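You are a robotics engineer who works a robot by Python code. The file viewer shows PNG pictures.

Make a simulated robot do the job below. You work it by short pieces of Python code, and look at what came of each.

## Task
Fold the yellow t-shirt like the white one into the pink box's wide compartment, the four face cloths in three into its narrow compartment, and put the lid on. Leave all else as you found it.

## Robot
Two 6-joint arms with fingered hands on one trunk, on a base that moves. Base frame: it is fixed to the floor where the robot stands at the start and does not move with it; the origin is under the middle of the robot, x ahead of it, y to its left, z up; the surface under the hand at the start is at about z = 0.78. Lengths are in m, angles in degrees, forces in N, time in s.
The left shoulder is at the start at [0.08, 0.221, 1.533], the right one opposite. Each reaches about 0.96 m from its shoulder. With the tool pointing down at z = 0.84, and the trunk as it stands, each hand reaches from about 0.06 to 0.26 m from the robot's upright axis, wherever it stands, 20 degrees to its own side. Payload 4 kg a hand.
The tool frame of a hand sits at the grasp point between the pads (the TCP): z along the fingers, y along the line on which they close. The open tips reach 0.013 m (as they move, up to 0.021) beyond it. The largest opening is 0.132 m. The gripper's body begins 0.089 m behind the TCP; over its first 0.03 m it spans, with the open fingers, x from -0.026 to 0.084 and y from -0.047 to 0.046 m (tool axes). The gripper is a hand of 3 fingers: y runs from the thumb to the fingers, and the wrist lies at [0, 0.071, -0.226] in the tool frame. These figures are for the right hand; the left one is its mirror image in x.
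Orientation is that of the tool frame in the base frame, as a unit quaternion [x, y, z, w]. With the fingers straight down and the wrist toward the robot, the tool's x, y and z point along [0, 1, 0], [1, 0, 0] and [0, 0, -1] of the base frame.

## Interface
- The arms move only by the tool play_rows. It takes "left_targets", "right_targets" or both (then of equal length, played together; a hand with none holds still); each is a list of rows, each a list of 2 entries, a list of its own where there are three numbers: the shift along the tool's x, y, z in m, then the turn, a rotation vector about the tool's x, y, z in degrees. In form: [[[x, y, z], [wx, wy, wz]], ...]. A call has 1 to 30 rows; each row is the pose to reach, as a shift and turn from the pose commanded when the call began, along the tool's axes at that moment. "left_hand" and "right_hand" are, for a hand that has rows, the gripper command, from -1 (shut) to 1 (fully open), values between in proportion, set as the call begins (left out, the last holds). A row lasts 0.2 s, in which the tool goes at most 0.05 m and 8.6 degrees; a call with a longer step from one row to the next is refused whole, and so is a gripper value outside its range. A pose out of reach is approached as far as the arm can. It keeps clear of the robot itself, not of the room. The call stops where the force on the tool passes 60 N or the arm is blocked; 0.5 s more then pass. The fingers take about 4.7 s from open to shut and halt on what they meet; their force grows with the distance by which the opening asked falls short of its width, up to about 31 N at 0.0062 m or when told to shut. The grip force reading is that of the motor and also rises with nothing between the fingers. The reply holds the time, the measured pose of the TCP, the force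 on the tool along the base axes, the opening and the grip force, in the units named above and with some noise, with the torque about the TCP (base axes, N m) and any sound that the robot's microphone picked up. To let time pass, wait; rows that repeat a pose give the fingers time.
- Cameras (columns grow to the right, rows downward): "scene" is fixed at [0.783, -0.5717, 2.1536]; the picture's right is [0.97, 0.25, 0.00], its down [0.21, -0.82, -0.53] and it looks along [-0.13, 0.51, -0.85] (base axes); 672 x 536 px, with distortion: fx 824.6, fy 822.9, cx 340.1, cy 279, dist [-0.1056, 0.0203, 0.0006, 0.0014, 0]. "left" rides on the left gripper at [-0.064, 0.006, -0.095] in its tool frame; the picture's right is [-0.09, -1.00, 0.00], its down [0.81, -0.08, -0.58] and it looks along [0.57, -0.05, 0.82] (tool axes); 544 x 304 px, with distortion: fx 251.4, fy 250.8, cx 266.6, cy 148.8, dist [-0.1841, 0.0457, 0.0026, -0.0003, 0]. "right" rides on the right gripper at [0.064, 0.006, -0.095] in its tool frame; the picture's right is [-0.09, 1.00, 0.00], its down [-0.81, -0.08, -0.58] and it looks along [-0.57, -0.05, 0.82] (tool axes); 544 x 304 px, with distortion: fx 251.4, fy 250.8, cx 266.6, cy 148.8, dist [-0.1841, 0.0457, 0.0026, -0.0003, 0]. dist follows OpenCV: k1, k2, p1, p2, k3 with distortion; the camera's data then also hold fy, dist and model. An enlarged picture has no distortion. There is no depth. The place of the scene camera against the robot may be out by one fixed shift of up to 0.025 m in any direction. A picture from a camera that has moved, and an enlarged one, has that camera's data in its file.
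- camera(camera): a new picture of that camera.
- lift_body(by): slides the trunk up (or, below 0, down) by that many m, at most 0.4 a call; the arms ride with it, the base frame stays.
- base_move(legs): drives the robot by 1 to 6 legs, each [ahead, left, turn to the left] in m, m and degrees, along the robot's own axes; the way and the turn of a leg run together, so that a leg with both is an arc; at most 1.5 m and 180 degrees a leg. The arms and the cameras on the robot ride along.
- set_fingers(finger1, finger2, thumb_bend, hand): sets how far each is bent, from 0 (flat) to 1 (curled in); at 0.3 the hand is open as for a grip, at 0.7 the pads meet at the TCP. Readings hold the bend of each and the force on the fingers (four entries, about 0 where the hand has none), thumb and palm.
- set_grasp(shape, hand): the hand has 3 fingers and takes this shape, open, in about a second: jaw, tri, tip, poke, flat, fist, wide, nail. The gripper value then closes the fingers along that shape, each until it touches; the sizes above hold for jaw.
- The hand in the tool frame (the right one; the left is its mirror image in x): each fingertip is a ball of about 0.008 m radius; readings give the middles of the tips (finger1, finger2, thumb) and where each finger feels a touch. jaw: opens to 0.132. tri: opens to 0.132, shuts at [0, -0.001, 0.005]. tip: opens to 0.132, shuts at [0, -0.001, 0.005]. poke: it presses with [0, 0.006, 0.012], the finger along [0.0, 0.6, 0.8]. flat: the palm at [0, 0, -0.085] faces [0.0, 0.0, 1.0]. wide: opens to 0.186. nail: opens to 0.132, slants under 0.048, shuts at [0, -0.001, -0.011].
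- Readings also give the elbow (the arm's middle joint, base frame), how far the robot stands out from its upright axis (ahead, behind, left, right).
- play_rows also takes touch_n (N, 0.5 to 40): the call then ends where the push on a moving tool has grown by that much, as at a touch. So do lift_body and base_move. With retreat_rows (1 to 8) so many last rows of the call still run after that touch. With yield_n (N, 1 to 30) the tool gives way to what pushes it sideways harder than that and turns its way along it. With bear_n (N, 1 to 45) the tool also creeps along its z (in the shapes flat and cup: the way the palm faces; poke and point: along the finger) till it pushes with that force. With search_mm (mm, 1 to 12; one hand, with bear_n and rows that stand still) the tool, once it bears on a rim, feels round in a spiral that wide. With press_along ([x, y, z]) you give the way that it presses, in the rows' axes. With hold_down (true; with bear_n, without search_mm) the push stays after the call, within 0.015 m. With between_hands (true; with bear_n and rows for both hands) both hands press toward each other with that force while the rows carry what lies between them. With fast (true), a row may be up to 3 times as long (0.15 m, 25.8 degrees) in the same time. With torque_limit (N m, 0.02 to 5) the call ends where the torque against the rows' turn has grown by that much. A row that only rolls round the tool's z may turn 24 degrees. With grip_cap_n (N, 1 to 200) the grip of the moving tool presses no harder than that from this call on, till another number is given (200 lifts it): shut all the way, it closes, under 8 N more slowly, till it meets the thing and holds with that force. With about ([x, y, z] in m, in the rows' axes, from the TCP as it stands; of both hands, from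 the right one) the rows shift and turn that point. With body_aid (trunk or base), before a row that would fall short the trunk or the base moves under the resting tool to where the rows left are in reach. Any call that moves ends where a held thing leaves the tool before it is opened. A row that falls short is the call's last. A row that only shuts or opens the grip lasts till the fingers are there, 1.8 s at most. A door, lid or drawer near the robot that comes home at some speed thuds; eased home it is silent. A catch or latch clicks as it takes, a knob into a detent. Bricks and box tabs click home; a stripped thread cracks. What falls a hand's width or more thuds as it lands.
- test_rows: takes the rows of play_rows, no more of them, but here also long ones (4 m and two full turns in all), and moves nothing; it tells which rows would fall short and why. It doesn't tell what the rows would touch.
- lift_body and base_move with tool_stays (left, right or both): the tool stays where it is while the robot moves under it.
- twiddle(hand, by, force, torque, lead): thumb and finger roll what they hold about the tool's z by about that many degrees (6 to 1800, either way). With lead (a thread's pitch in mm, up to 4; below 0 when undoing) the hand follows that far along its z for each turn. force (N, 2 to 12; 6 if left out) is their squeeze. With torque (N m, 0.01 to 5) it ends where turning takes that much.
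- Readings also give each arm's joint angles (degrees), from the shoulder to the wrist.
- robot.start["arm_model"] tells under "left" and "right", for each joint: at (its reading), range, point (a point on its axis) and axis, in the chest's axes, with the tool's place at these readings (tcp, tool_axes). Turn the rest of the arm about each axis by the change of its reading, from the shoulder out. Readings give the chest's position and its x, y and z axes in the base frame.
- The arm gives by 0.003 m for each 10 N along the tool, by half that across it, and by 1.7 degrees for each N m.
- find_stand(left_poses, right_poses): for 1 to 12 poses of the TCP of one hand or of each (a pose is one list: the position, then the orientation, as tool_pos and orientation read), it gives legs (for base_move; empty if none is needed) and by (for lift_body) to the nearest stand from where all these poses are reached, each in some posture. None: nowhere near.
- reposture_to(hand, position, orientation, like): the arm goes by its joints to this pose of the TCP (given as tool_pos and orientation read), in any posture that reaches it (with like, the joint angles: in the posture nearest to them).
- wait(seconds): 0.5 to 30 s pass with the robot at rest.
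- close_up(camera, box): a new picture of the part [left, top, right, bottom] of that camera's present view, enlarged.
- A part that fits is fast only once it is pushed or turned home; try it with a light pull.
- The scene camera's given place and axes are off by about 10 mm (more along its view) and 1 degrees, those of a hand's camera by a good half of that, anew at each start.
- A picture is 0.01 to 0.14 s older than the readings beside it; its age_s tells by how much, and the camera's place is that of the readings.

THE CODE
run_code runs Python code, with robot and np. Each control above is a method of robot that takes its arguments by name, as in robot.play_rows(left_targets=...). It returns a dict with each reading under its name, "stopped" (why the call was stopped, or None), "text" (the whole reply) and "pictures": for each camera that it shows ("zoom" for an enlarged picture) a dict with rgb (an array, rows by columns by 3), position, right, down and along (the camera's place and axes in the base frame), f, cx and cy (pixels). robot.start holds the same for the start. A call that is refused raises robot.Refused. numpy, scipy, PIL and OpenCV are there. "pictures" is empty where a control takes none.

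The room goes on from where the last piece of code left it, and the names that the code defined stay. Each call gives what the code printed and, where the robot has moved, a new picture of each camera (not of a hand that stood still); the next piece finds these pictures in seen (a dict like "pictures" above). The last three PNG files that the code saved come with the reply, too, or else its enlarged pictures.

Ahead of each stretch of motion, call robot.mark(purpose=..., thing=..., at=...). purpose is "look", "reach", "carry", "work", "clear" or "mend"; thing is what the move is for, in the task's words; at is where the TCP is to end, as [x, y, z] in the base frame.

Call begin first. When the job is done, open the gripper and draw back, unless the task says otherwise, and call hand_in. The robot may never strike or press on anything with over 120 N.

Request:
begin()

```text
The code runs in /workdir/runs/start0.
time_s: 0.0
left_tool_pos: [0.3639, 0.2208, 0.8017]
left_orientation: [0.707, 0.707, 0.0, 0.0]
left_contact_force: [0.0, 0.0, 0.0]
left_ft_torque: [0.0, 0.0, 0.0]
left_gripper_width: 0.1319
left_finger_force: 0.0
left_shape: jaw
left_bend: [0.3, 0.3, 0.3]
left_finger forces: [0.0, 0.0, 0.1, 0.1, 0.1, 0.0]
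left_fingertips: [[-0.0125, 0.0744, 0.0053], [0.0117, 0.0744, 0.0049], [0.0, -0.0756, 0.0043]]
left_joint angles: [0.0, -0.5, 0.0, 74.7, 0.0, -114.1, 0.0]
left_elbow: [0.114, 0.221, 1.158]
right_tool_pos: [0.3636, -0.2202, 0.802]
right_orientation: [0.706, 0.708, 0.001, -0.001]
right_contact_force: [0.0, 0.0, 0.0]
right_ft_torque: [0.0, 0.0, 0.0]
right_gripper_width: 0.1319
right_finger_force: 0.0
right_shape: jaw
right_bend: [0.3, 0.3, 0.3]
right_finger forces: [0.0, 0.0, 0.0, 0.0, 0.1, 0.0]
right_fingertips: [[0.0116, 0.0737, 0.0051], [-0.0122, 0.0739, 0.0054], [0.0002, -0.0744, 0.0038]]
right_joint angles: [-0.1, -0.6, 0.0, 74.9, 0.0, -114.1, -0.1]
right_elbow: [0.114, -0.221, 1.158]
trunk travel left (down, up): [-0.786, 0.054]
robot x, y, heading: [-0.0, 0.0014, 0.1]
stands out: [0.49, 0.29, 0.29, 0.29]
chest position: [0.0025, 0.0, 1.5332]
chest axes: [[1.0, 0.0, -0.0016], [0.0, 1.0, 0.0], [0.0016, 0.0, 1.0]]
at 0 s; pictures: scene, right, left
```

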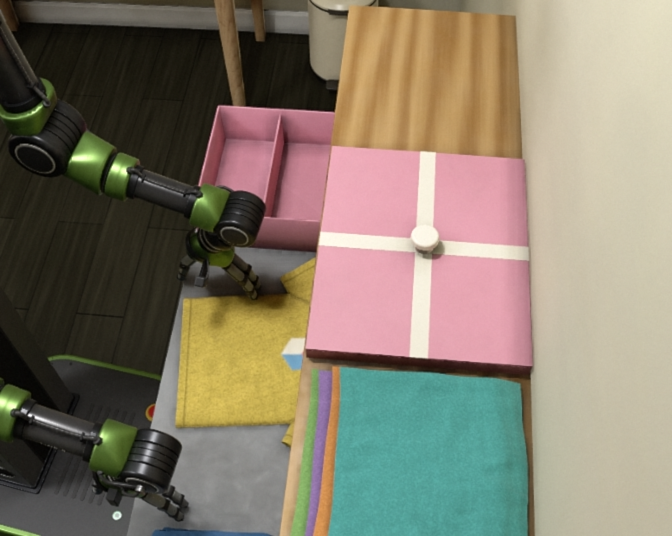

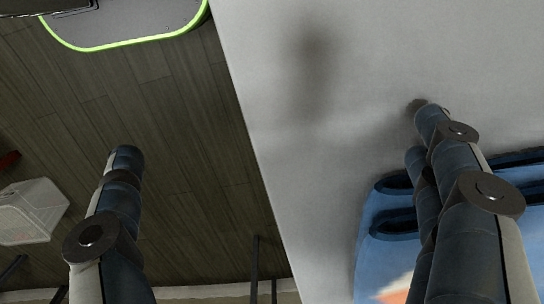

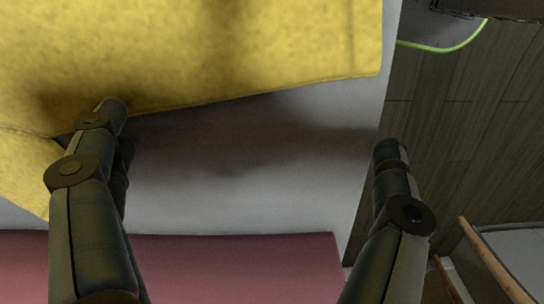

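```python
import numpy as np, cv2, json
from PIL import Image
print(robot.start.keys())
for k,v in robot.start.items():
    if k not in('pictures','text'): print(k, v)
for c,p in robot.start['pictures'].items():
    print(c,{k:v for k,v in p.items() if k!='rgb'})
r=robot.camera(camera='scene')
Image.fromarray(r['pictures']['scene']['rgb']).resize((1344,1072),Image.LANCZOS).save('s.png')
```

```text
dict_keys(['stopped', 'text', 'time_s', 'left_tool_pos', 'left_orientation', 'left_contact_force', 'left_ft_torque', 'left_gripper_width', 'left_finger_force', 'left_shape', 'left_bend', 'left_finger forces', 'left_fingertips', 'left_joint angles', 'left_elbow', 'right_tool_pos', 'right_orientation', 'right_contact_force', 'right_ft_torque', 'right_gripper_width', 'right_finger_force', 'right_shape', 'right_bend', 'right_finger forces', 'right_fingertips', 'right_joint angles', 'right_elbow', 'trunk travel left (down, up)', 'robot x, y, heading', 'stands out', 'chest position', 'chest axes', 'pictures', 'arm_model'])
stopped None
time_s 0.0
left_tool_pos [0.3639, 0.2208, 0.8017]
left_orientation [0.707, 0.707, 0.0, 0.0]
left_contact_force [0.0, 0.0, 0.0]
left_ft_torque [0.0, 0.0, 0.0]
left_gripper_width 0.1319
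left_finger_force 0.0
left_shape jaw
left_bend [0.3, 0.3, 0.3]
left_finger forces [0.0, 0.0, 0.1, 0.1, 0.1, 0.0]
left_fingertips [[-0.0125, 0.0744, 0.0053], [0.0117, 0.0744, 0.0049], [0.0, -0.0756, 0.0043]]
left_joint angles [0.0, -0.5, 0.0, 74.7, 0.0, -114.1, 0.0]
left_elbow [0.114, 0.221, 1.158]
right_tool_pos [0.3636, -0.2202, 0.802]
right_orientation [0.706, 0.708, 0.001, -0.001]
right_contact_force [0.0, 0.0, 0.0]
right_ft_torque [0.0, 0.0, 0.0]
right_gripper_width 0.1319
right_finger_force 0.0
right_shape jaw
right_bend [0.3, 0.3, 0.3]
right_finger forces [0.0, 0.0, 0.0, 0.0, 0.1, 0.0]
right_fingertips [[0.0116, 0.0737, 0.0051], [-0.0122, 0.0739, 0.0054], [0.0002, -0.0744, 0.0038]]
right_joint angles [-0.1, -0.6, 0.0, 74.9, 0.0, -114.1, -0.1]
right_elbow [0.114, -0.221, 1.158]
trunk travel left (down, up) [-0.786, 0.054]
robot x, y, heading [-0.0, 0.0014, 0.1]
stands out [0.49, 0.29, 0.29, 0.29]
chest position [0.0025, 0.0, 1.5332]
chest axes [[1.0, 0.0, -0.0016], [0.0, 1.0, 0.0], [0.0016, 0.0, 1.0]]
arm_model {'left': {'at': [0.0, -0.53, 0.0, 74.67, 0.0, -114.08, -0.01], 'range': [[-107.0, 107.0], [-66.0, 124.0], [0.0, 0.0], [2.0, 147.0], [-164.0, 164.0], [-115.0, 115.0], [-172.0, 172.0]], 'point': [[0.0773, 0.2208, 0.1039], [0.0775, 0.2208, 0.0003], [0.0766, 0.2208, -0.1122], [0.1126, 0.2208, -0.375], [0.2076, 0.2208, -0.4413], [0.4314, 0.2208, -0.5045], [0.3865, 0.2208, -0.5582]], 'axis': [[-0.0016, 0.0, 1.0], [0.0, -1.0, 0.0], [0.0, 0.0, 0.0], [0.0, -1.0, 0.0], [-0.9624, 0.0, 0.2717], [0.0, -1.0, 0.0], [0.6408, -0.0001, 0.7677]], 'slides': [False, False, False, False, False, False, False], 'tcp': [0.3613, 0.2208, -0.7303], 'tool_axes': [[0.0001, 1.0, 0.0], [1.0, -0.0001, 0.0026], [0.0026, 0.0, -1.0]]}, 'right': {'at': [-0.08, -0.65, 0.0, 74.87, 0.01, -114.1, -0.14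], 'range': [[-107.0, 107.0], [-66.0, 124.0], [0.0, 0.0], [2.0, 147.0], [-164.0, 164.0], [-115.0, 115.0], [-172.0, 172.0]], 'point': [[0.0773, -0.2209, 0.1039], [0.0775, -0.2209, 0.0003], [0.0764, -0.2209, -0.1122], [0.1118, -0.2208, -0.3751], [0.2069, -0.2207, -0.4412], [0.4308, -0.2204, -0.5041], [0.386, -0.2204, -0.5579]], 'axis': [[0.0016, 0.0, -1.0], [0.0013, -1.0, 0.0], [0.0, 0.0, 0.0], [0.0013, -1.0, 0.0], [0.9627, 0.0013, -0.2704], [0.0013, -1.0, -0.0002], [-0.6399, -0.0006, -0.7684]], 'slides': [False, False, False, False, False, False, False], 'tcp': [0.361, -0.2202, -0.73], 'tool_axes': [[-0.0031, 1.0, 0.0017], [1.0, 0.0031, 0.0037], [0.0037, 0.0017, -1.0]]}}
scene {'position': array([ 0.783 , -0.5717,  2.1536]), 'right': array([0.9692, 0.2461, 0.    ]), 'down': array([ 0.2091, -0.8233, -0.5277]), 'along': array([-0.1299,  0.5114, -0.8495]), 'f': 824.6, 'cx': 340.1, 'cy': 279.0, 'fy': 822.9, 'dist': array([-0.1056,  0.0203,  0.0006,  0.0014,  0.    ]), 'model': 'radial', 'age_s': 0.061}
right {'position': array([ 0.3682, -0.1568,  0.8966]), 'right': array([ 0.996 , -0.0895,  0.0017]), 'down': array([-0.0743, -0.8156,  0.574 ]), 'along': array([-0.0501, -0.5718, -0.8189]), 'f': 251.4, 'cx': 266.6, 'cy': 148.8, 'fy': 250.8, 'dist': array([-0.1841,  0.0457,  0.0026, -0.0003,  0.    ]), 'model': 'radial', 'age_s': 0.048}
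left {'position': array([0.3693, 0.1558, 0.8961]), 'right': array([-9.957e-01, -9.290e-02, -8.000e-04]), 'down': array([-0.0764,  0.8147,  0.5748]), 'along': array([-0.0528,  0.5724, -0.8183]), 'f': 251.4, 'cx': 266.6, 'cy': 148.8, 'fy': 250.8, 'dist': array([-0.1841,  0.0457,  0.0026, -0.0003,  0.    ]), 'model': 'radial', 'age_s': 0.037}
at 0 s; pictures: s.png
```

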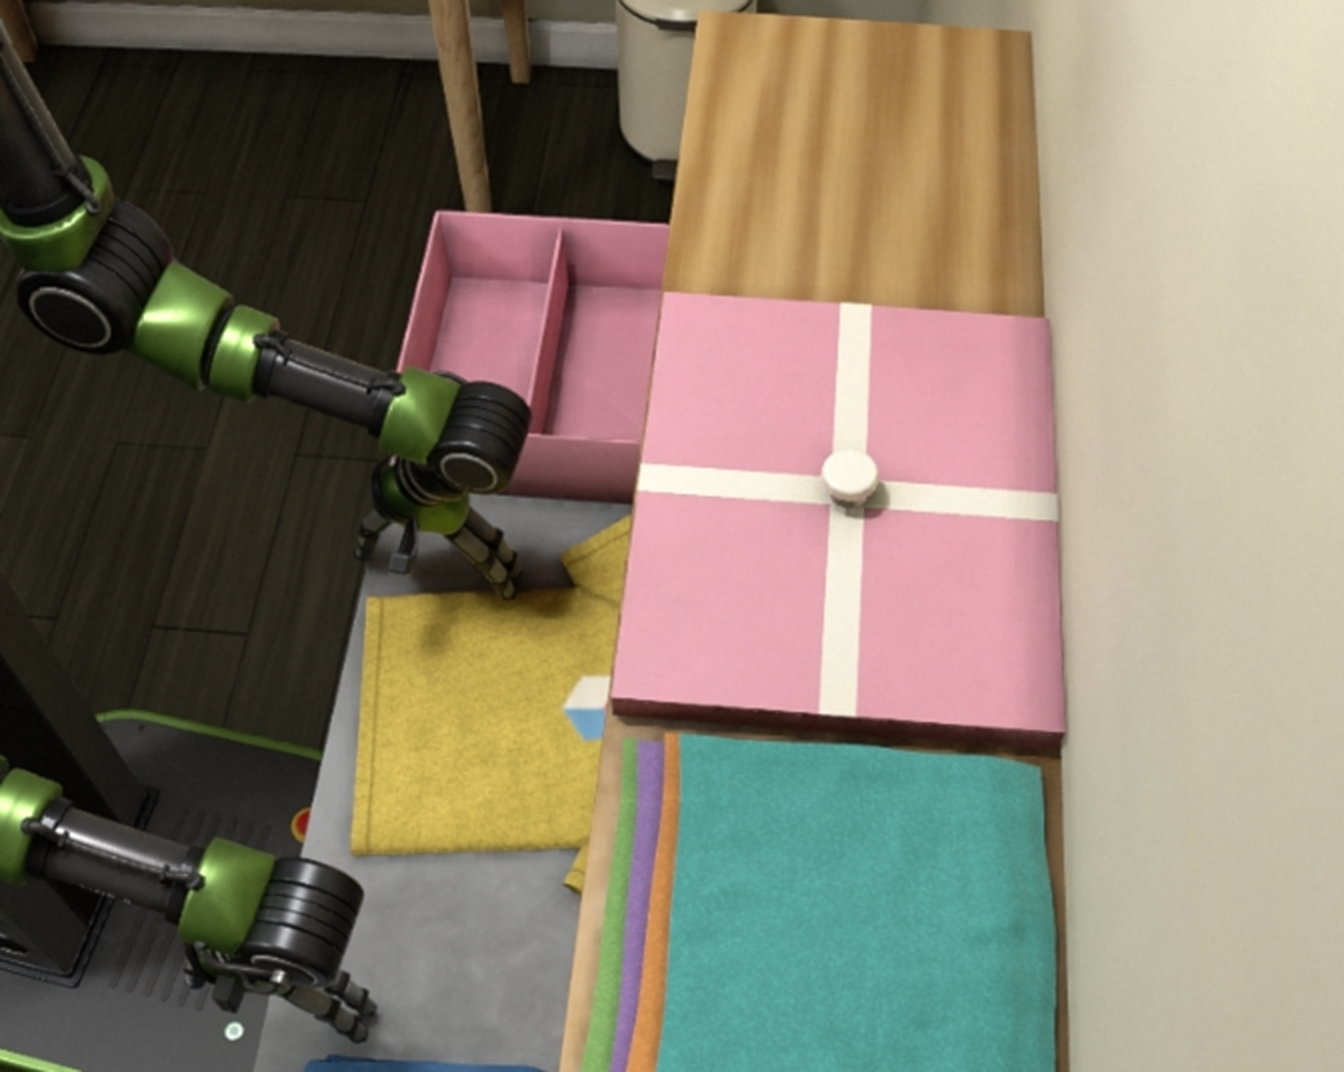

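```python
from scipy.spatial.transform import Rotation as Rot
np.set_printoptions(precision=4,suppress=True)
def Kof(p): return np.array([[p['f'],0,p['cx']],[0,p.get('fy',p['f']),p['cy']],[0,0,1.]])
def Dof(p):
    d=p.get('dist',None)
    return np.zeros(5) if d is None else np.array(d,float)
def Rof(p): return np.array([p['right'],p['down'],p['along']],float)
def ray(p,u,v):
    n=cv2.undistortPointsIter(np.array([[[u,v]]],float),Kof(p),Dof(p),None,None,(cv2.TERM_CRITERIA_COUNT|cv2.TERM_CRITERIA_EPS,100,1e-9))[0,0]
    d=Rof(p).T@np.array([n[0],n[1],1.]); return d/np.linalg.norm(d)
def bp(p,u,v,z):
    d=ray(p,u,v); o=np.array(p['position']); return o+d*(z-o[2])/d[2]
def proj(p,X):
    X=np.atleast_2d(np.array(X,float)); c=(X-np.array(p['position']))@Rof(p).T
    uv,_=cv2.projectPoints(c,np.zeros(3),np.zeros(3),Kof(p),Dof(p)); return uv[:,0,:]
def tri(obs):
    A=np.zeros((3,3));b=np.zeros(3)
    for p,u,v in obs:
        d=ray(p,u,v);M=np.eye(3)-np.outer(d,d);A+=M;b+=M@np.array(p['position'])
    X=np.linalg.solve(A,b)
    return X,[float(np.linalg.norm(np.cross(ray(p,u,v),X-np.array(p['position'])))) for p,u,v in obs]
def ortho(p,z,xr,yr,res=0.001,grid=0.05,name=None):
    # top view: picture up = +x, picture left = +y
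    xs=np.arange(xr[1],xr[0],-res); ys=np.arange(yr[1],yr[0],-res)
    Y,X=np.meshgrid(ys,xs); P=np.stack([X,Y,np.full_like(X,z)],-1).reshape(-1,3)
    c=(P-np.array(p['position']))@Rof(p).T
    zz=np.maximum(c[:,2],1e-6); a=c[:,0]/zz;b=c[:,1]/zz; r2=a*a+b*b
    k1,k2,p1,p2,k3=Dof(p); f=1+k1*r2+k2*r2**2+k3*r2**3
    ad=a*f+2*p1*a*b+p2*(r2+2*a*a); bd=b*f+p1*(r2+2*b*b)+2*p2*a*b
    K=Kof(p); u=K[0,0]*ad+K[0,2]; v=K[1,1]*bd+K[1,2]
    bad=(c[:,2]<1e-3)|(r2>4); u[bad]=-99
    im=cv2.remap(p['rgb'],u.reshape(X.shape).astype('f4'),v.reshape(X.shape).astype('f4'),cv2.INTER_CUBIC)
    im=np.ascontiguousarray(im)
    if grid:
        ov=im.copy()
        for x in np.arange(np.ceil(xr[0]/grid)*grid,xr[1],grid):
            r=int(round((xr[1]-x)/res)); cv2.line(ov,(0,r),(im.shape[1],r),(255,255,255),1)
        for y in np.arange(np.ceil(yr[0]/grid)*grid,yr[1],grid):
            r=int(round((yr[1]-y)/res)); cv2.line(ov,(r,0),(r,im.shape[0]),(255,255,255),1)
        im=cv2.addWeighted(im,0.72,ov,0.28,0)
        for x in np.arange(np.ceil(xr[0]/grid)*grid,xr[1],grid):
            r=int(round((xr[1]-x)/res)); cv2.putText(im,'%.2f'%x,(2,r-2),0,0.4,(255,60,60),1,cv2.LINE_AA)
        for y in np.arange(np.ceil(yr[0]/grid)*grid,yr[1],grid):
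            r=int(round((yr[1]-y)/res)); cv2.putText(im,'%.2f'%y,(r+2,12),0,0.4,(255,60,60),1,cv2.LINE_AA)
    if name: Image.fromarray(im).save(name)
    return im
S0=r['pictures']['scene']; L0=robot.start['pictures']['left']; R0=robot.start['pictures']['right']
ortho(S0,0.78,(0.2,0.9),(-0.4,0.9),name='o1.png')
ortho(L0,0.78,(0.2,0.7),(0.0,0.6),res=0.0007,name='o2.png')
ortho(R0,0.78,(0.2,0.7),(-0.7,-0.1),res=0.0007,name='o3.png')
```

```text
at 0 s; pictures: o1.png, o2.png, o3.png
```

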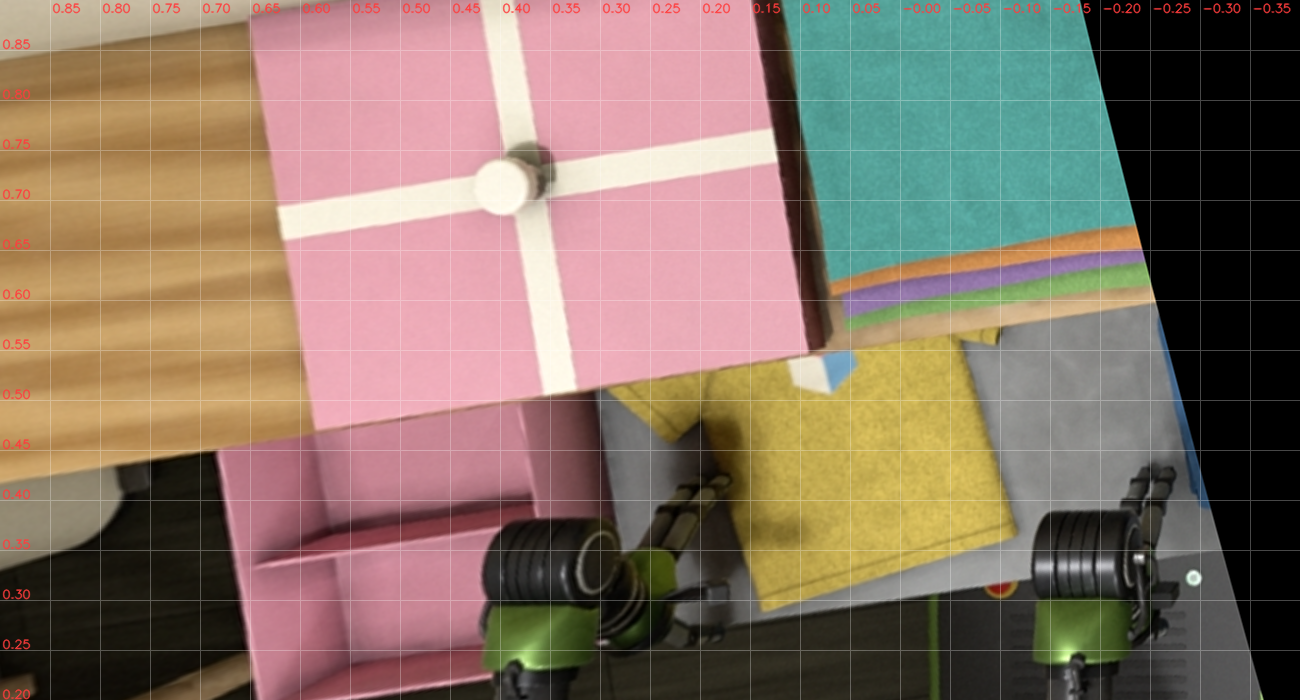

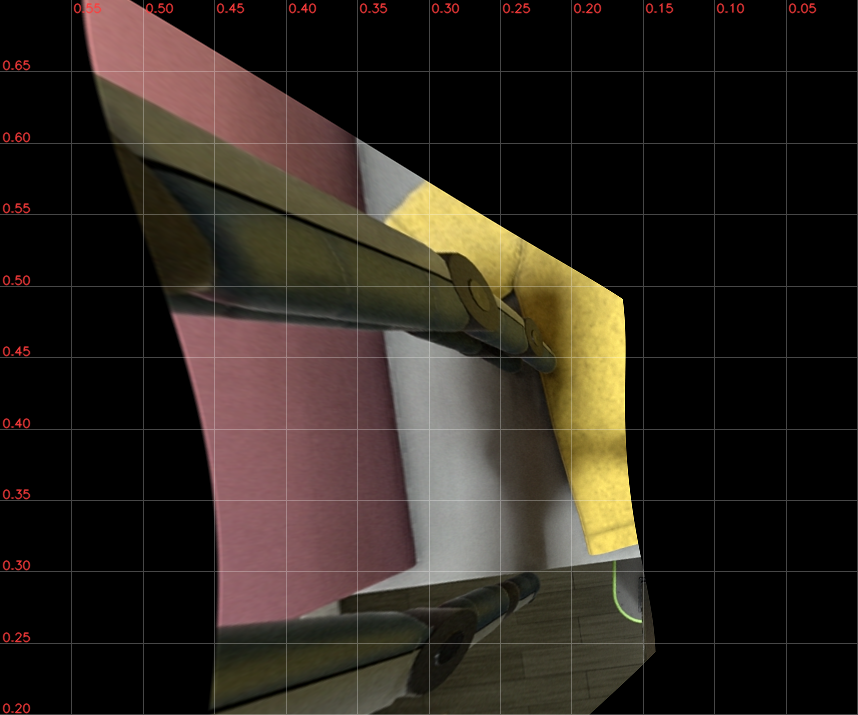

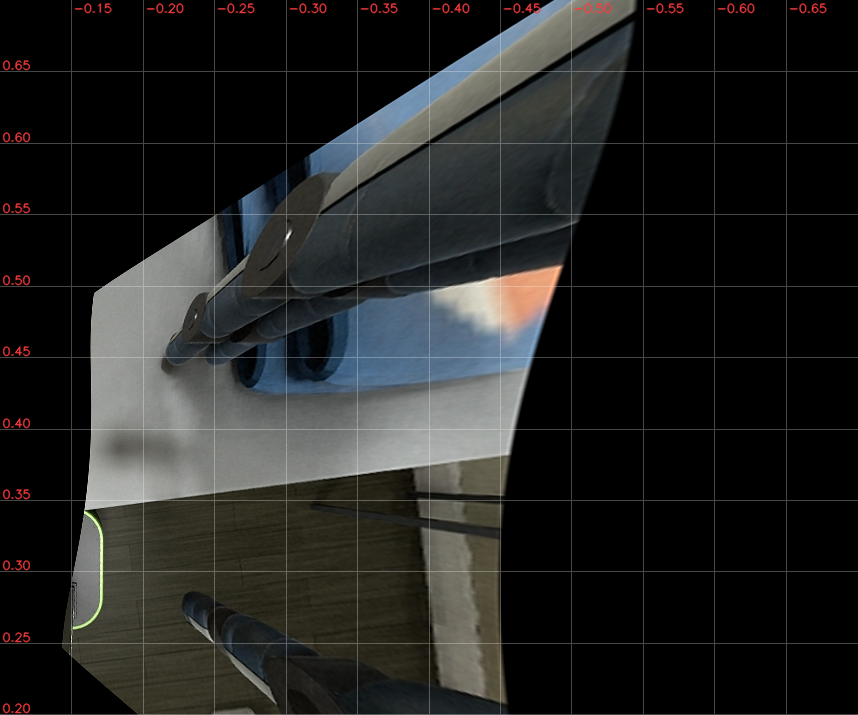

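```python
AM=robot.start['arm_model']
from scipy.optimize import least_squares
def rotm(ax,ang):
    ax=np.array(ax,float); n=np.linalg.norm(ax)
    if n<1e-6: return np.eye(3)
    x,y,z=ax/n; c,s=np.cos(ang),np.sin(ang); C=1-c
    return np.array([[c+x*x*C,x*y*C-z*s,x*z*C+y*s],[y*x*C+z*s,c+y*y*C,y*z*C-x*s],[z*x*C-y*s,z*y*C+x*s,c+z*z*C]])
def fk(h,q,chest=None,full=False):
    m=AM[h]; R=np.eye(3); t=np.zeros(3); pts=[]
    for i in range(7):
        p=np.array(m['point'][i]); pts.append(R@p+t)
        Ri=rotm(m['axis'][i],np.radians(q[i]-m['at'][i]))
        t=t+R@(p-Ri@p); R=R@Ri
    P=R@np.array(m['tcp'])+t; Q=R@np.array(m['tool_axes']).T
    cp,cR=chest if chest is not None else CH
    if full: return cR@P+cp,cR@Q,[cR@p+cp for p in pts]
    return cR@P+cp,cR@Q
CH=(np.array(robot.start['chest position']),np.array(robot.start['chest axes']).T)
IDX=[0,1,3,4,5,6]
def ik(h,P,Q,q0,chest=None):
    m=AM[h]; lo=np.array([m['range'][i][0] for i in IDX]); hi=np.array([m['range'][i][1] for i in IDX])
    def ex(x): 
        q=np.zeros(7); q[IDX]=x; return q
    def f(x):
        p,r=fk(h,ex(x),chest); return np.r_[p-P,0.3*Rot.from_matrix(r@Q.T).as_rotvec()]
    x0=np.clip(np.array(q0,float)[IDX],lo+.01,hi-.01)
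    s=least_squares(f,x0,bounds=(lo,hi),xtol=1e-7,ftol=1e-9,max_nfev=60)
    return ex(s.x),float(np.linalg.norm(s.fun))
def Rz(a): return rotm([0,0,1],np.radians(a))
R_DOWN=np.array([[0,1,0],[1,0,0],[0,0,-1.]]).T
def down(yaw): return Rz(yaw)@R_DOWN   # yaw = direction of tool y (thumb->fingers)
print(fk('left',robot.start['left_joint angles']))
import time
t=time.time()
for dz in (0,-0.15):
  ch=(CH[0]+[0,0,dz],CH[1])
  print('dz',dz)
  for yaw in (0,-45,-90,-135,180,135,90,45):
    s=''
    for x in (0.3,0.4,0.5,0.6,0.7,0.8):
        best=None
        for q0 in ([0,0,0,75,0,-100,0],[0,20,0,60,40,-60,-100],[0,20,0,60,-40,-60,100],[0,20,0,60,0,-20,165],[0,20,0,60,0,-20,-165],[0,20,0,60,90,60,0],[0,20,0,60,-90,60,0]):
            q,e=ik('left',np.array([x,0.15,0.79]),down(yaw),q0,ch)
            if e<0.002: best=q;break
        s+=' | '+(' '.join('%d'%a for a in best[IDX]) if best is not None else '--')
    print(yaw,s)
print(time.time()-t)
```

```text
(array([0.3631, 0.2208, 0.8026]), array([[-0.    ,  1.    ,  0.0017],
       [ 1.    ,  0.    ,  0.0001],
       [ 0.0001,  0.0017, -1.    ]]))
dz 0
0  | -13 -8 80 9 -111 13 | -10 7 62 6 -109 10 | -8 32 24 5 -96 6 | -- | -- | --
-45  | -24 -8 80 -14 -109 -21 | -18 6 64 -17 -106 -26 | -14 27 32 -19 -95 -26 | -- | -- | --
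-90  | -32 -13 85 -32 -95 -53 | -23 0 72 -36 -90 -60 | -18 16 50 -37 -83 -61 | -- | -- | --
-135  | -35 -21 90 -42 -68 -83 | -24 -8 80 -42 -63 -94 | -18 6 64 -42 -58 -97 | -14 27 32 -47 -48 -91 | -- | --
180  | -25 -26 94 -29 -33 -134 | -15 -13 85 -18 -33 -152 | -11 0 70 -13 -33 -159 | -8 19 46 -12 -26 -161 | -- | --
135  | -6 -26 93 37 -40 118 | -4 -12 83 36 -45 119 | -3 3 68 36 -45 117 | -2 23 40 42 -39 109 | -- | --
90  | 0 -19 89 41 -74 77 | 0 -4 77 41 -76 78 | 0 11 56 41 -73 76 | -- | -- | --
45  | -4 -12 83 29 -99 46 | -3 3 68 29 -99 45 | -2 23 40 28 -92 41 | -- | -- | --
dz -0.15
0  | -- | -- | -- | -- | -- | --
-45  | -- | -- | -- | -11 35 45 -22 -114 -36 | -- | --
-90  | -32 -18 114 -36 -114 -67 | -23 -4 102 -39 -111 -76 | -18 9 86 -39 -106 -79 | -15 25 62 -38 -98 -77 | -- | --
-135  | -35 -26 120 -39 -86 -99 | -24 -13 110 -37 -82 -110 | -18 1 96 -35 -79 -115 | -14 16 76 -35 -73 -116 | -11 35 46 -37 -63 -111 | --
180  | -25 -33 124 -19 -54 -148 | -15 -18 115 -11 -57 -161 | -11 -3 101 -8 -58 -166 | -8 11 83 -6 -55 -169 | -7 28 57 -6 -47 -169 | --
135  | -6 -32 123 27 -60 134 | -4 -16 113 27 -66 135 | -3 -1 99 27 -68 134 | -2 13 80 28 -65 132 | -2 32 51 31 -56 126 | --
90  | 0 -24 119 40 -93 92 | 0 -9 107 40 -95 95 | 0 5 90 40 -95 94 | 0 22 68 40 -90 90 | 0 52 14 42 -72 74 | --
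45  | -- | -- | -- | -2 32 51 30 -110 51 | -- | --
8.444424152374268
at 0 s; pictures: none, as the robot has not moved
```

```python
from scipy.spatial.transform import Slerp
ST=dict(robot.start)
def upd(r):
    global CH
    for k,v in r.items():
        if k not in('pictures',): ST[k]=v
    if 'chest position' in r: CH=(np.array(r['chest position']),np.array(r['chest axes']).T)
    return r
def pose(h): return np.array(ST[h+'_tool_pos'],float),Rot.from_quat(ST[h+'_orientation']).as_matrix()
def yawof(Q): return np.degrees(np.arctan2(Q[1,1],Q[0,1]))
def brief(r=None):
    r=r or ST
    print('t',r.get('time_s'),'stopped',r.get('stopped'))
    for h in('left','right'):
        if h+'_tool_pos' in r:
            Q=Rot.from_quat(r[h+'_orientation']).as_matrix()
            print(' ',h,r[h+'_tool_pos'],'yaw %.1f'%yawof(Q),'z',Q[:,2].round(2),'F',r[h+'_contact_force'],'w',r[h+'_gripper_width'],'gf',r[h+'_finger_force'],'q',r.get(h+'_joint angles'))
def torows(P0,Q0,poses):
    return [[(Q0.T@(np.array(P)-P0)).round(5).tolist(),np.degrees(Rot.from_matrix(Q0.T@Q).as_rotvec()).round(3).tolist()] for P,Q in poses]
def dense(wps,rad=0.04,n=40):
    # polyline through poses with rounded corners; returns dense poses
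    Ps=[np.array(w[0],float) for w in wps]; sl=Slerp(np.arange(len(wps)),Rot.from_matrix([w[1] for w in wps]))
    K=len(wps)-1; s=np.linspace(0,K,K*n+1); out=[]
    L=[max(np.linalg.norm(Ps[i+1]-Ps[i]),1e-9) for i in range(K)]
    def lin(t):
        i=min(int(t),K-1); return Ps[i]+(t-i)*(Ps[i+1]-Ps[i])
    Rs=sl(s).as_matrix()
    for t,Q in zip(s,Rs):
        P=lin(t); j=int(round(t))
        if 0<j<K and rad>0:
            a=min(rad/L[j-1],0.5); b=min(rad/L[j],0.5)
            if j-a<t<j+b:
                u=0.5*(t-(j-a))/a if t<j else 0.5+0.5*(t-j)/b
                P=(1-u)**2*lin(j-a)+2*u*(1-u)*Ps[j]+u*u*lin(j+b)
        out.append((P,Q))
    return out
def cost(D,step,astep):
    return np.array([max(np.linalg.norm(D[i+1][0]-D[i][0])/step,np.degrees(Rot.from_matrix(D[i][1].T@D[i+1][1]).magnitude())/astep) for i in range(len(D)-1)])
def timing(total,ease=True):
    # steps <=1, eased at both ends
    n=max(1,int(np.ceil(total)))
    while True:
        w=np.ones(n)
        if ease and n>=3:
            w[0]=0.5; w[-1]=0.4
            if n>=6: w[1]=0.85; w[-2]=0.75
        if w.sum()>=total: break
        n+=1
    return np.cumsum(w)/w.sum()
def samp(D,c,fr):
    cc=np.r_[0,np.cumsum(c+1e-9)]; out=[]
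    for f in fr:
        x=np.interp(f*cc[-1],cc,np.arange(len(D))); i=min(int(x),len(D)-2); u=x-i
        dr=Rot.from_matrix(D[i][1].T@D[i+1][1]).as_rotvec()
        out.append((D[i][0]*(1-u)+D[i+1][0]*u, D[i][1]@Rot.from_rotvec(u*dr).as_matrix()))
    return out
def plan(left=None,right=None,step=0.042,astep=7.8,rad=0.04,sync=False,start=None,ease=True):
    W={h:w for h,w in(('left',left),('right',right)) if w is not None}
    D={h:dense([(start or {}).get(h) or pose(h)]+list(w),rad) for h,w in W.items()}
    C={h:cost(D[h],step,astep) for h in W}
    if sync:
        c=np.max([C[h] for h in W],0); C={h:c for h in W}
    fr=timing(max(C[h].sum() for h in W),ease)
    return {h:samp(D[h],C[h],fr) for h in W}
def chk(pl,chest=None,q0=None,verbose=True):
    res={}
    for h,ps in pl.items():
        q=np.array((q0 or {}).get(h,ST[h+'_joint angles'])); worst=0; mq=0; qs=[]
        for P,Q in ps:
            q2,e=ik(h,P,Q,q,chest); mq=max(mq,np.abs(q2-q).max()); q=q2; worst=max(worst,e); qs.append(q)
        qs=np.array(qs); res[h]=q
        if verbose: print(h,'rows',len(ps),'err %.4f'%worst,'maxdq %.0f'%mq,'end',q[IDX].round(0),'min',qs.min(0)[IDX].round(0),'max',qs.max(0)[IDX].round(0))
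    return res
def play(pl,lh=None,rh=None,base=None,**kw):
    n=len(next(iter(pl.values()))); cur={h:(base or {}).get(h) or pose(h) for h in pl}; r=None
    k=int(np.ceil(n/30)); sz=int(np.ceil(n/k))
    for a in range(0,n,sz):
        args={h+'_targets':torows(*cur[h],pl[h][a:a+sz]) for h in pl}
        if a==0:
            if lh is not None: args['left_hand']=lh
            if rh is not None: args['right_hand']=rh
        r=upd(robot.play_rows(**args,**kw))
        for h in pl: cur[h]=pl[h][min(a+sz,n)-1]
        if r['stopped']: break
    return r
def trow(pl):
    args={h+'_targets':torows(*pose(h),pl[h][:30]) for h in pl}
    print(robot.test_rows(**args)['text'])
def tilt(Q,ax,a): return rotm(ax,np.radians(a))@Q
def cam(c):
    return robot.camera(camera=c)['pictures'][c]
def save(p,name,k=2):
    im=Image.fromarray(p['rgb']); im.resize((int(im.width*k),int(im.height*k)),Image.LANCZOS).save(name)
pl=plan(left=[(np.array([0.36,0.21,0.86]),down(-25)),(np.array([0.40,0.17,1.0]),down(-100))],
        right=[(np.array([0.36,-0.22,0.86]),down(20)),(np.array([0.38,-0.30,1.0]),tilt(down(55),[-0.5,-0.85,0],15))])
chk(pl); trow(pl)
```

```text
left rows 15 err 0.0353 maxdq 7 end [ -21.   -7.  115.  -42. -111.  -93.] min [ -21.   -8.   76.  -42. -115.  -93.] max [  -1.   -1.  115.   -2. -111.   -3.]
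right rows 15 err 0.0369 maxdq 5 end [  -2.  -13.  120.  -43. -115.  -64.] min [  -2.  -13.   76.  -43. -115.  -64.] max [  -0.   -1.  120.   -1. -115.   -2.]
left hand would fall short: row 2, 3, 4, 5, 6, 7, 8, 9, 10, 11, 12, 13, 14, 15 (row 2: joint 5 at its end (1 is at the shoulder); short by 0.017 m and 6.0 degrees; another posture of the arm reaches the last pose; with body_aid the robot looks for a place from which the rows are in reach)
right hand would fall short: row 2, 3, 4, 5, 6, 7, 8, 9, 10, 11, 12, 13, 14, 15 (row 2: joint 5 at its end (1 is at the shoulder); short by 0.01 m and 3.0 degrees; another posture of the arm reaches the last pose; with body_aid the robot looks for a place from which the rows are in reach)
left fingertips at the last pose, as now bent (base frame): [[0.374, 0.099, 0.996], [0.398, 0.095, 0.996], [0.412, 0.244, 0.997]]
right fingertips at the last pose, as now bent (base frame): [[0.413, -0.233, 0.994], [0.432, -0.246, 1.0], [0.337, -0.362, 0.995]]
at 0 s; pictures: scene
```

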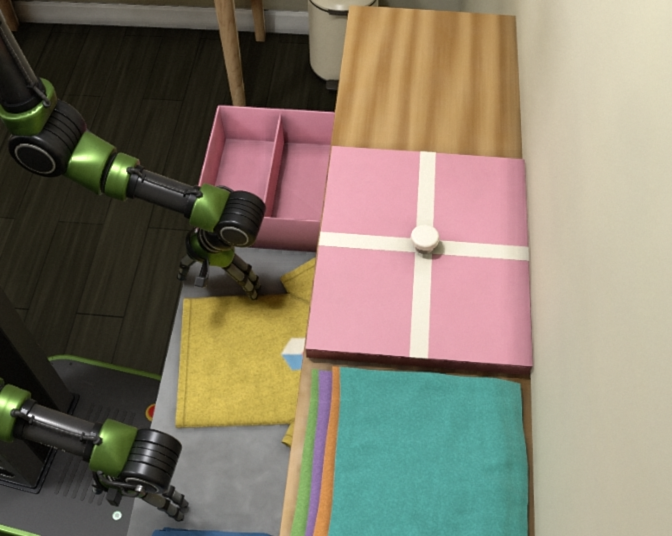

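```python
def fwd(Q,a): return tilt(Q,[0,-1,0],a)
pl=plan(left=[(np.array([0.38,0.21,0.87]),fwd(down(-25),15)),(np.array([0.42,0.15,1.0]),fwd(down(-100),6))],
        right=[(np.array([0.38,-0.22,0.87]),fwd(down(20),15)),(np.array([0.42,-0.32,1.02]),fwd(down(50),26))])
chk(pl); trow(pl)
for h in pl:
    P,Q=pl[h][-1]; s=1 if h=='right' else -1
    print(h,P+Q@[0.064*s,0.006,-0.095],Q@[-0.57*s,-0.05,0.82])
```

```text
left rows 15 err 0.0000 maxdq 7 end [ -25.   -6.  114.  -44. -108.  -87.] min [ -25.  -11.   78.  -44. -114.  -87.] max [  -1.   -2.  114.   -2. -108.   -2.]
right rows 15 err 0.0000 maxdq 6 end [   9.  -13.  123.  -31. -105.  -62.] min [  -4.  -13.   77.  -31. -114.  -62.] max [   9.   -1.  123.   -1. -105.   -1.]
every row is in reach
left fingertips at the last pose, as now bent (base frame): [[0.395, 0.079, 0.993], [0.419, 0.075, 0.995], [0.432, 0.224, 0.998]]
right fingertips at the last pose, as now bent (base frame): [[0.455, -0.255, 1.033], [0.472, -0.271, 1.041], [0.377, -0.377, 0.996]]
left [0.3464 0.1552 1.0878] [ 0.6526 -0.0497 -0.7559]
right [ 0.3378 -0.2743  1.0856] [ 0.723  -0.4047 -0.5597]
at 0 s; pictures: scene
```

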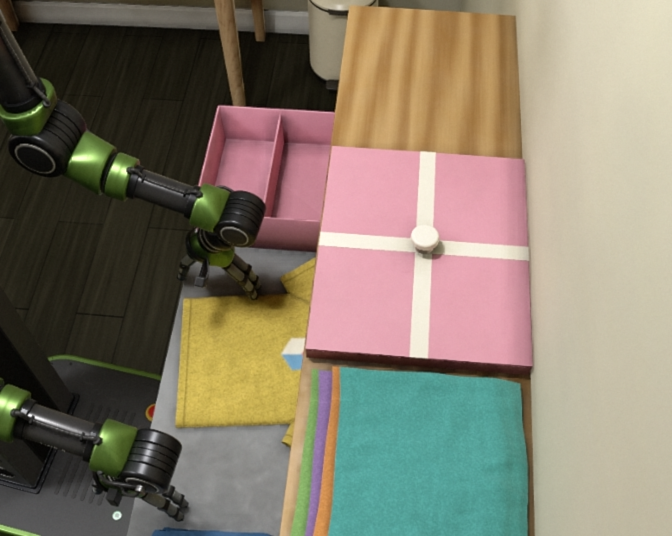

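```python
pl=plan(left=[(np.array([0.38,0.21,0.87]),fwd(down(-25),15)),(np.array([0.42,0.15,1.0]),fwd(down(-100),6))],
        right=[(np.array([0.38,-0.22,0.87]),fwd(down(12),15)),(np.array([0.47,-0.30,1.0]),fwd(down(28),24))])
chk(pl)
robot.mark(purpose='look',thing='white t-shirt and yellow t-shirt',at=[0.47,-0.30,1.0])
r=play(pl); brief(r)
```

```text
left rows 15 err 0.0000 maxdq 7 end [ -25.   -6.  114.  -44. -108.  -87.] min [ -25.  -11.   78.  -44. -114.  -87.] max [  -1.   -2.  114.   -2. -108.   -2.]
right rows 15 err 0.0085 maxdq 5 end [   8.   -3.  111.  -21. -115.  -40.] min [  -2.  -10.   77.  -21. -115.  -40.] max [   8.   -2.  111.   -1. -112.   -1.]
t 3.1 stopped None
  left [0.4074, 0.1694, 0.9581] yaw -75.8 z [ 0.15 -0.02 -0.99] F [0.1, 0.4, 0.1] w 0.1319 gf 0.0 q [-20.4, -7.8, 0.0, 109.1, -37.1, -113.4, -63.8]
  right [0.4261, -0.2618, 0.9352] yaw 21.5 z [ 0.34 -0.01 -0.94] F [0.9, -0.3, -0.2] w 0.1319 gf 0.0 q [2.5, -8.0, 0.0, 106.6, -15.6, -115.2, -24.7]
at 3 s; pictures: scene, right, left
```

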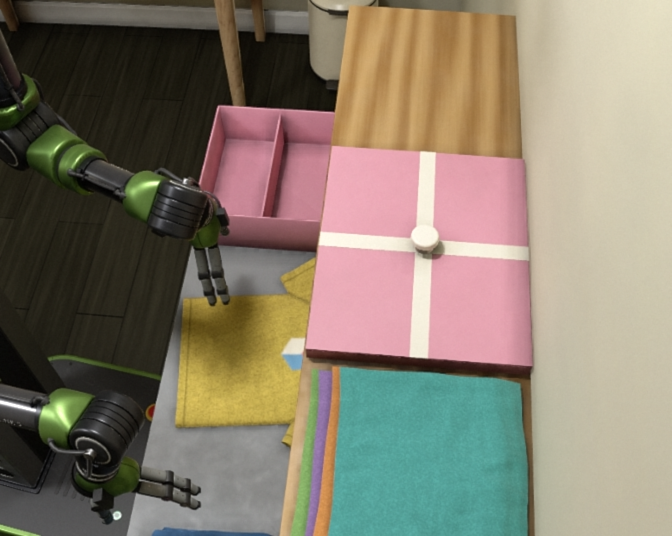

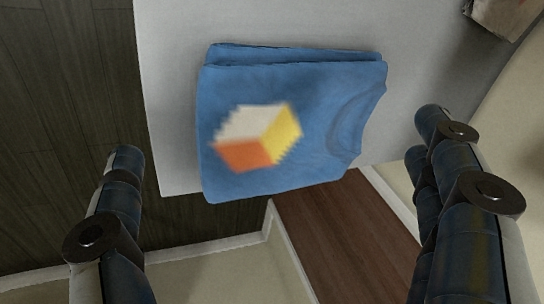

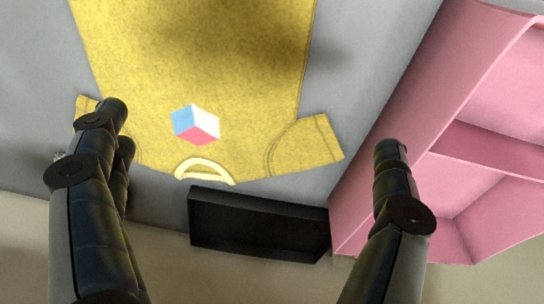

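```python
print(r['text'][:600])
L1=seen['left'];R1=seen['right'];S1=seen['scene']
def save(p,name,k=2,rot=False):
    im=Image.fromarray(p['rgb']); im=im.resize((int(im.width*k),int(im.height*k)),Image.LANCZOS)
    (im.rotate(180) if rot else im).save(name)
save(L1,'l.png',2.5); save(R1,'r.png',2.5)
a=ortho(L1,0.78,(0.25,1.0),(-0.6,0.7)); b=ortho(R1,0.78,(0.25,1.0),(-0.6,0.7))
a[:,850:]=b[:,850:]; Image.fromarray(a).save('o.png')
```

```text
time_s: 3.1
left_tool_pos: [0.4074, 0.1694, 0.9581]
left_orientation: [0.989, 0.125, 0.074, 0.021]
left_contact_force: [0.1, 0.4, 0.1]
left_ft_torque: [-0.06, 0.02, -0.02]
left_gripper_width: 0.1319
left_finger_force: 0.0
left_shape: jaw
left_bend: [0.3, 0.3, 0.3]
left_finger forces: [0.1, 0.1, 0.0, 0.0, 0.0, 0.0]
left_fingertips: [[-0.0125, 0.0744, 0.0053], [0.0117, 0.0744, 0.0049], [0.0, -0.0756, 0.0043]]
left_joint angles: [-20.4, -7.8, 0.0, 109.1, -37.1, -113.4, -63.8]
left_elbow: [0.067, 0.226, 1.157]
right_tool_pos: [0.4261, -0.2618, 0.9352]
right_orientation: [0.563, 0.808, 0.097, 0.146
at 3 s; pictures: l.png, r.png, o.png
```

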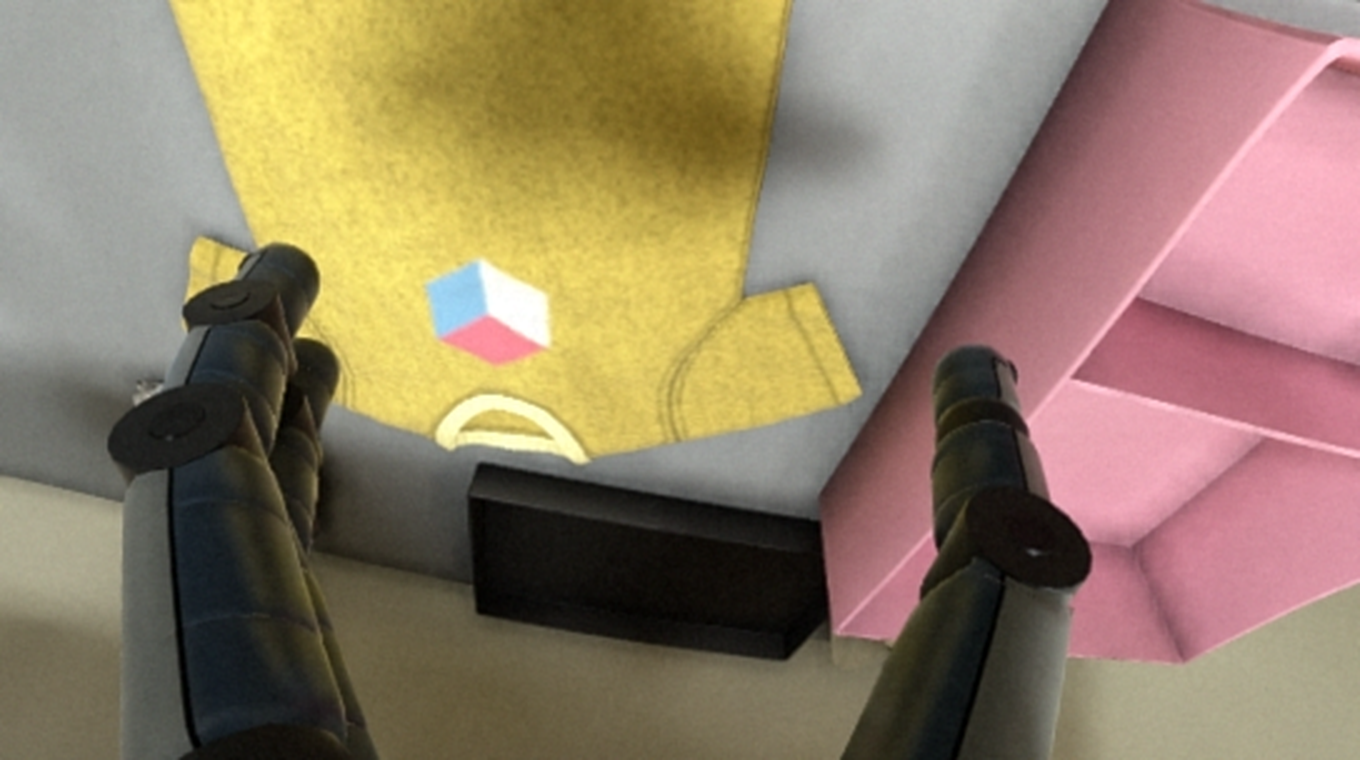

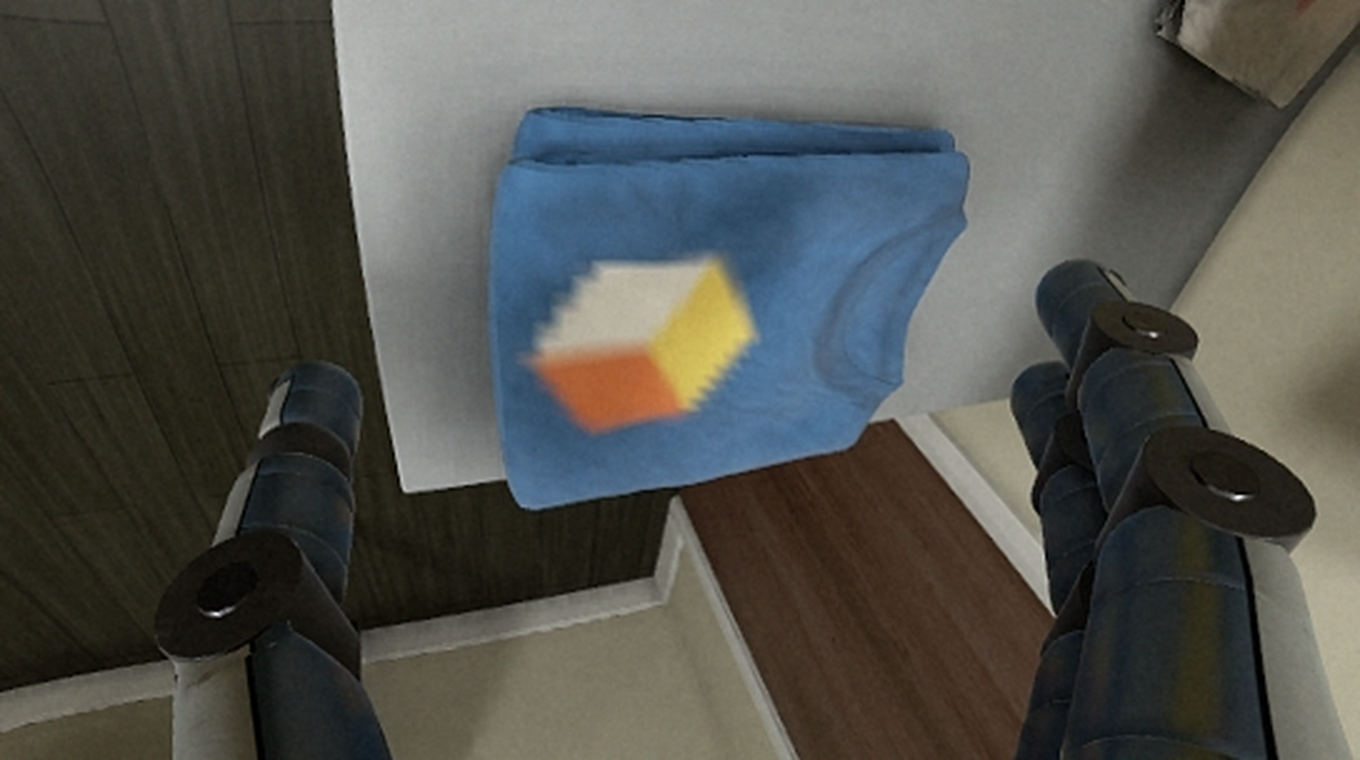

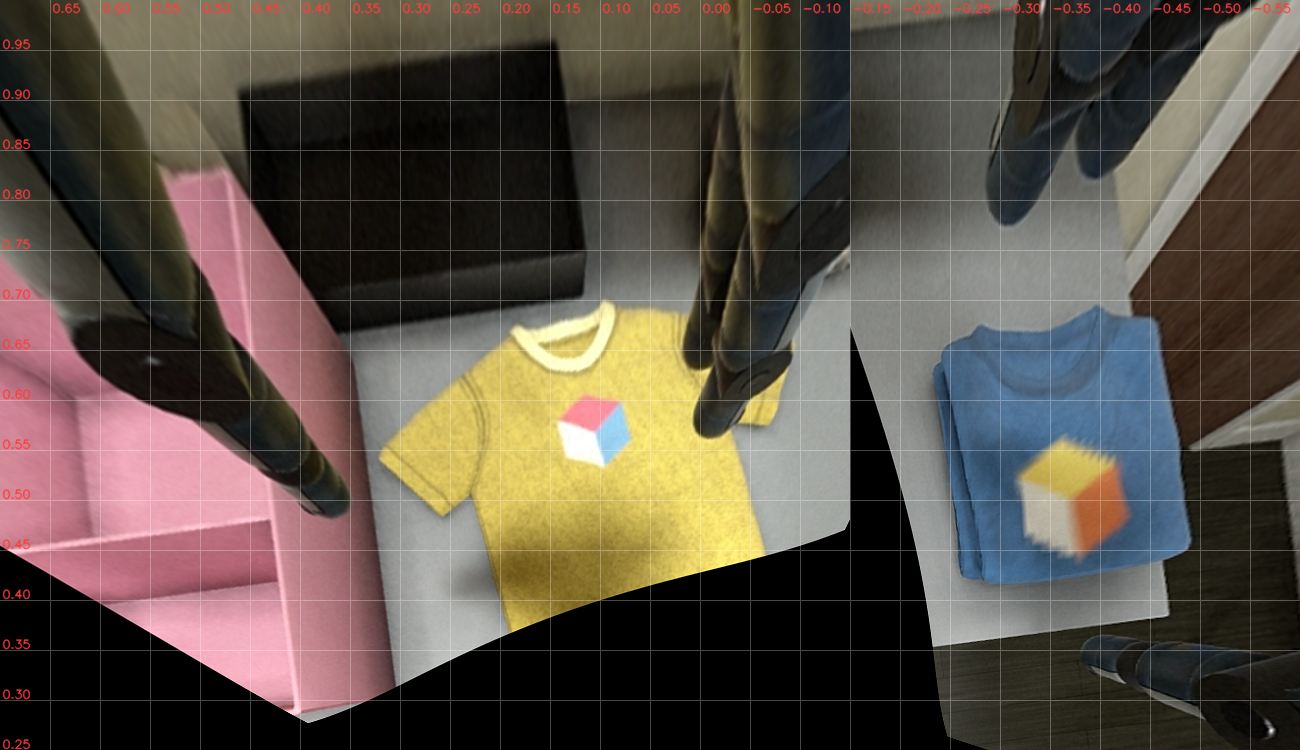

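```python
z1=robot.close_up(camera='scene',box=[180,90,348,260])['pictures']['zoom']; save(z1,'z1.png',1)
print({k:v for k,v in z1.items() if k!='rgb'},z1['rgb'].shape)
lid=[(665,293),(1049,319),(1064,733),(612,697)]
for z in (1.1,1.2,1.25,1.3,1.35):
    P=[bp(S0,u/2-.25,v/2-.25,z) for u,v in lid]
    print(z,[p[:2].round(3).tolist() for p in P],[round(np.linalg.norm(P[i]-P[(i+1)%4]),3) for i in range(4)])
# box rim features seen by both cameras: divider end at right wall, front right rim corner
print(tri([(S1,528/2,436/2),(L1,1072/2.5,379/2.5)]))
print(bp(L1,1340/2.5,45/2.5,0.88),bp(L1,838/2.5,633/2.5,0.88),bp(L1,1183/2.5,661/2.5,0.88))
print(bp(S0,437/2,212/2,0.88),bp(S0,562/2,220/2,0.88),bp(S0,528/2,436/2,0.88))
```

```text
{'position': array([ 0.783 , -0.5717,  2.1536]), 'right': array([0.9692, 0.2461, 0.    ]), 'down': array([ 0.2091, -0.8233, -0.5277]), 'along': array([-0.1299,  0.5114, -0.8495]), 'f': 2571.3, 'cx': 576.1, 'cy': 596.8, 'age_s': 0.09} (538, 672, 3)
1.1 [[0.544, 0.314], [0.861, 0.366], [0.921, -0.012], [0.603, -0.063]] [np.float64(0.321), np.float64(0.383), np.float64(0.322), np.float64(0.381)]
1.2 [[0.567, 0.23], [0.854, 0.277], [0.908, -0.065], [0.62, -0.111]] [np.float64(0.291), np.float64(0.347), np.float64(0.292), np.float64(0.345)]
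1.25 [[0.578, 0.188], [0.85, 0.233], [0.902, -0.092], [0.629, -0.135]] [np.float64(0.275), np.float64(0.329), np.float64(0.276), np.float64(0.327)]
1.3 [[0.59, 0.146], [0.846, 0.188], [0.895, -0.118], [0.637, -0.159]] [np.float64(0.26), np.float64(0.31), np.float64(0.261), np.float64(0.309)]
1.35 [[0.601, 0.104], [0.843, 0.144], [0.889, -0.145], [0.646, -0.184]] [np.float64(0.245), np.float64(0.292), np.float64(0.246), np.float64(0.291)]
(array([0.414 , 0.2905, 0.8994]), [0.009916620231723247, 0.009916620231723058])
[0.3056 0.3066 0.88  ] [0.6408 0.3527 0.88  ] [0.5984 0.6191 0.88  ]
[0.2334 0.5492 0.88  ] [0.3651 0.5698 0.88  ] [0.4135 0.2924 0.88  ]
at 3 s; pictures: z1.png
```

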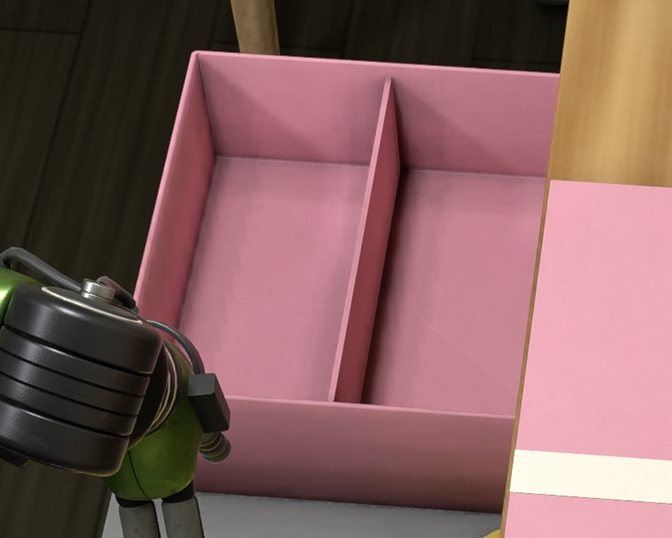

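```python
for nm,(u,v) in dict(a=(700,12),b=(1030,32),c=(560,1070),d=(1068,1070),e=(625,738),f=(1040,766)).items(): print(nm,bp(S0,u/2,v/2,1.19))
def campose(h,P,Q):
    s=1 if h=='right' else -1
    return P+Q@[0.064*s,0.006,-0.095],Q@[-0.57*s,-0.05,0.82]
for yw,ft in((100,30),(110,25),(80,35),(120,25),(70,40)):
    g=(np.array([0.48,-0.36,1.33]),fwd(down(yw),ft))
    pl=plan(right=[(np.array([0.44,-0.28,1.03]),fwd(down(55),32)),g])
    print(yw,ft,campose('right',*g)); chk(pl)
```

```text
a [0.5128 0.5619 1.19  ]
b [0.7983 0.61   1.19  ]
c [ 0.6542 -0.3492  1.19  ]
d [ 0.9416 -0.2776  1.19  ]
e [ 0.6348 -0.1331  1.19  ]
f [ 0.8979 -0.0873  1.19  ]
100 30 (array([ 0.377 , -0.3652,  1.3802]), array([ 0.9037,  0.0497, -0.4251]))
right rows 14 err 0.0048 maxdq 11 end [  14.   20.  146.  -34. -115. -132.] min [   0.  -14.  108.  -38. -115. -132.] max [  14.   20.  146.  -18. -103.  -28.]
110 25 (array([ 0.3835, -0.3763,  1.3898]), array([ 0.8475,  0.148 , -0.5096]))
right rows 14 err 0.0025 maxdq 12 end [  14.   22.  145.  -30. -115. -142.] min [   0.  -14.  108.  -38. -115. -142.] max [  14.   22.  145.  -18. -102.  -28.]
80 35 (array([ 0.3747, -0.343 ,  1.3723]), array([ 0.923 , -0.1482, -0.3547]))
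right rows 14 err 0.0315 maxdq 8 end [  14.   15.  146.  -37. -115. -112.] min [   0.  -14.  108.  -38. -115. -112.] max [  14.   15.  146.  -18. -103.  -28.]
120 25 (array([ 0.3869, -0.3868,  1.3914]), array([ 0.8166,  0.2417, -0.524 ]))
right rows 15 err 0.0000 maxdq 11 end [  16.   21.  146.  -23. -112. -147.] min [   0.  -14.  108.  -37. -115. -147.] max [  16.   21.  146.  -18. -102.  -28.]
70 40 (array([ 0.3744, -0.3325,  1.3654]), array([ 0.9243, -0.2419, -0.2949]))
right rows 14 err 0.0395 maxdq 7 end [  15.   12.  147.  -35. -115. -100.] min [   0.  -14.  108.  -37. -115. -100.] max [  15.   12.  147.  -18. -103.  -28.]
at 3 s; pictures: none, as the robot has not moved
```

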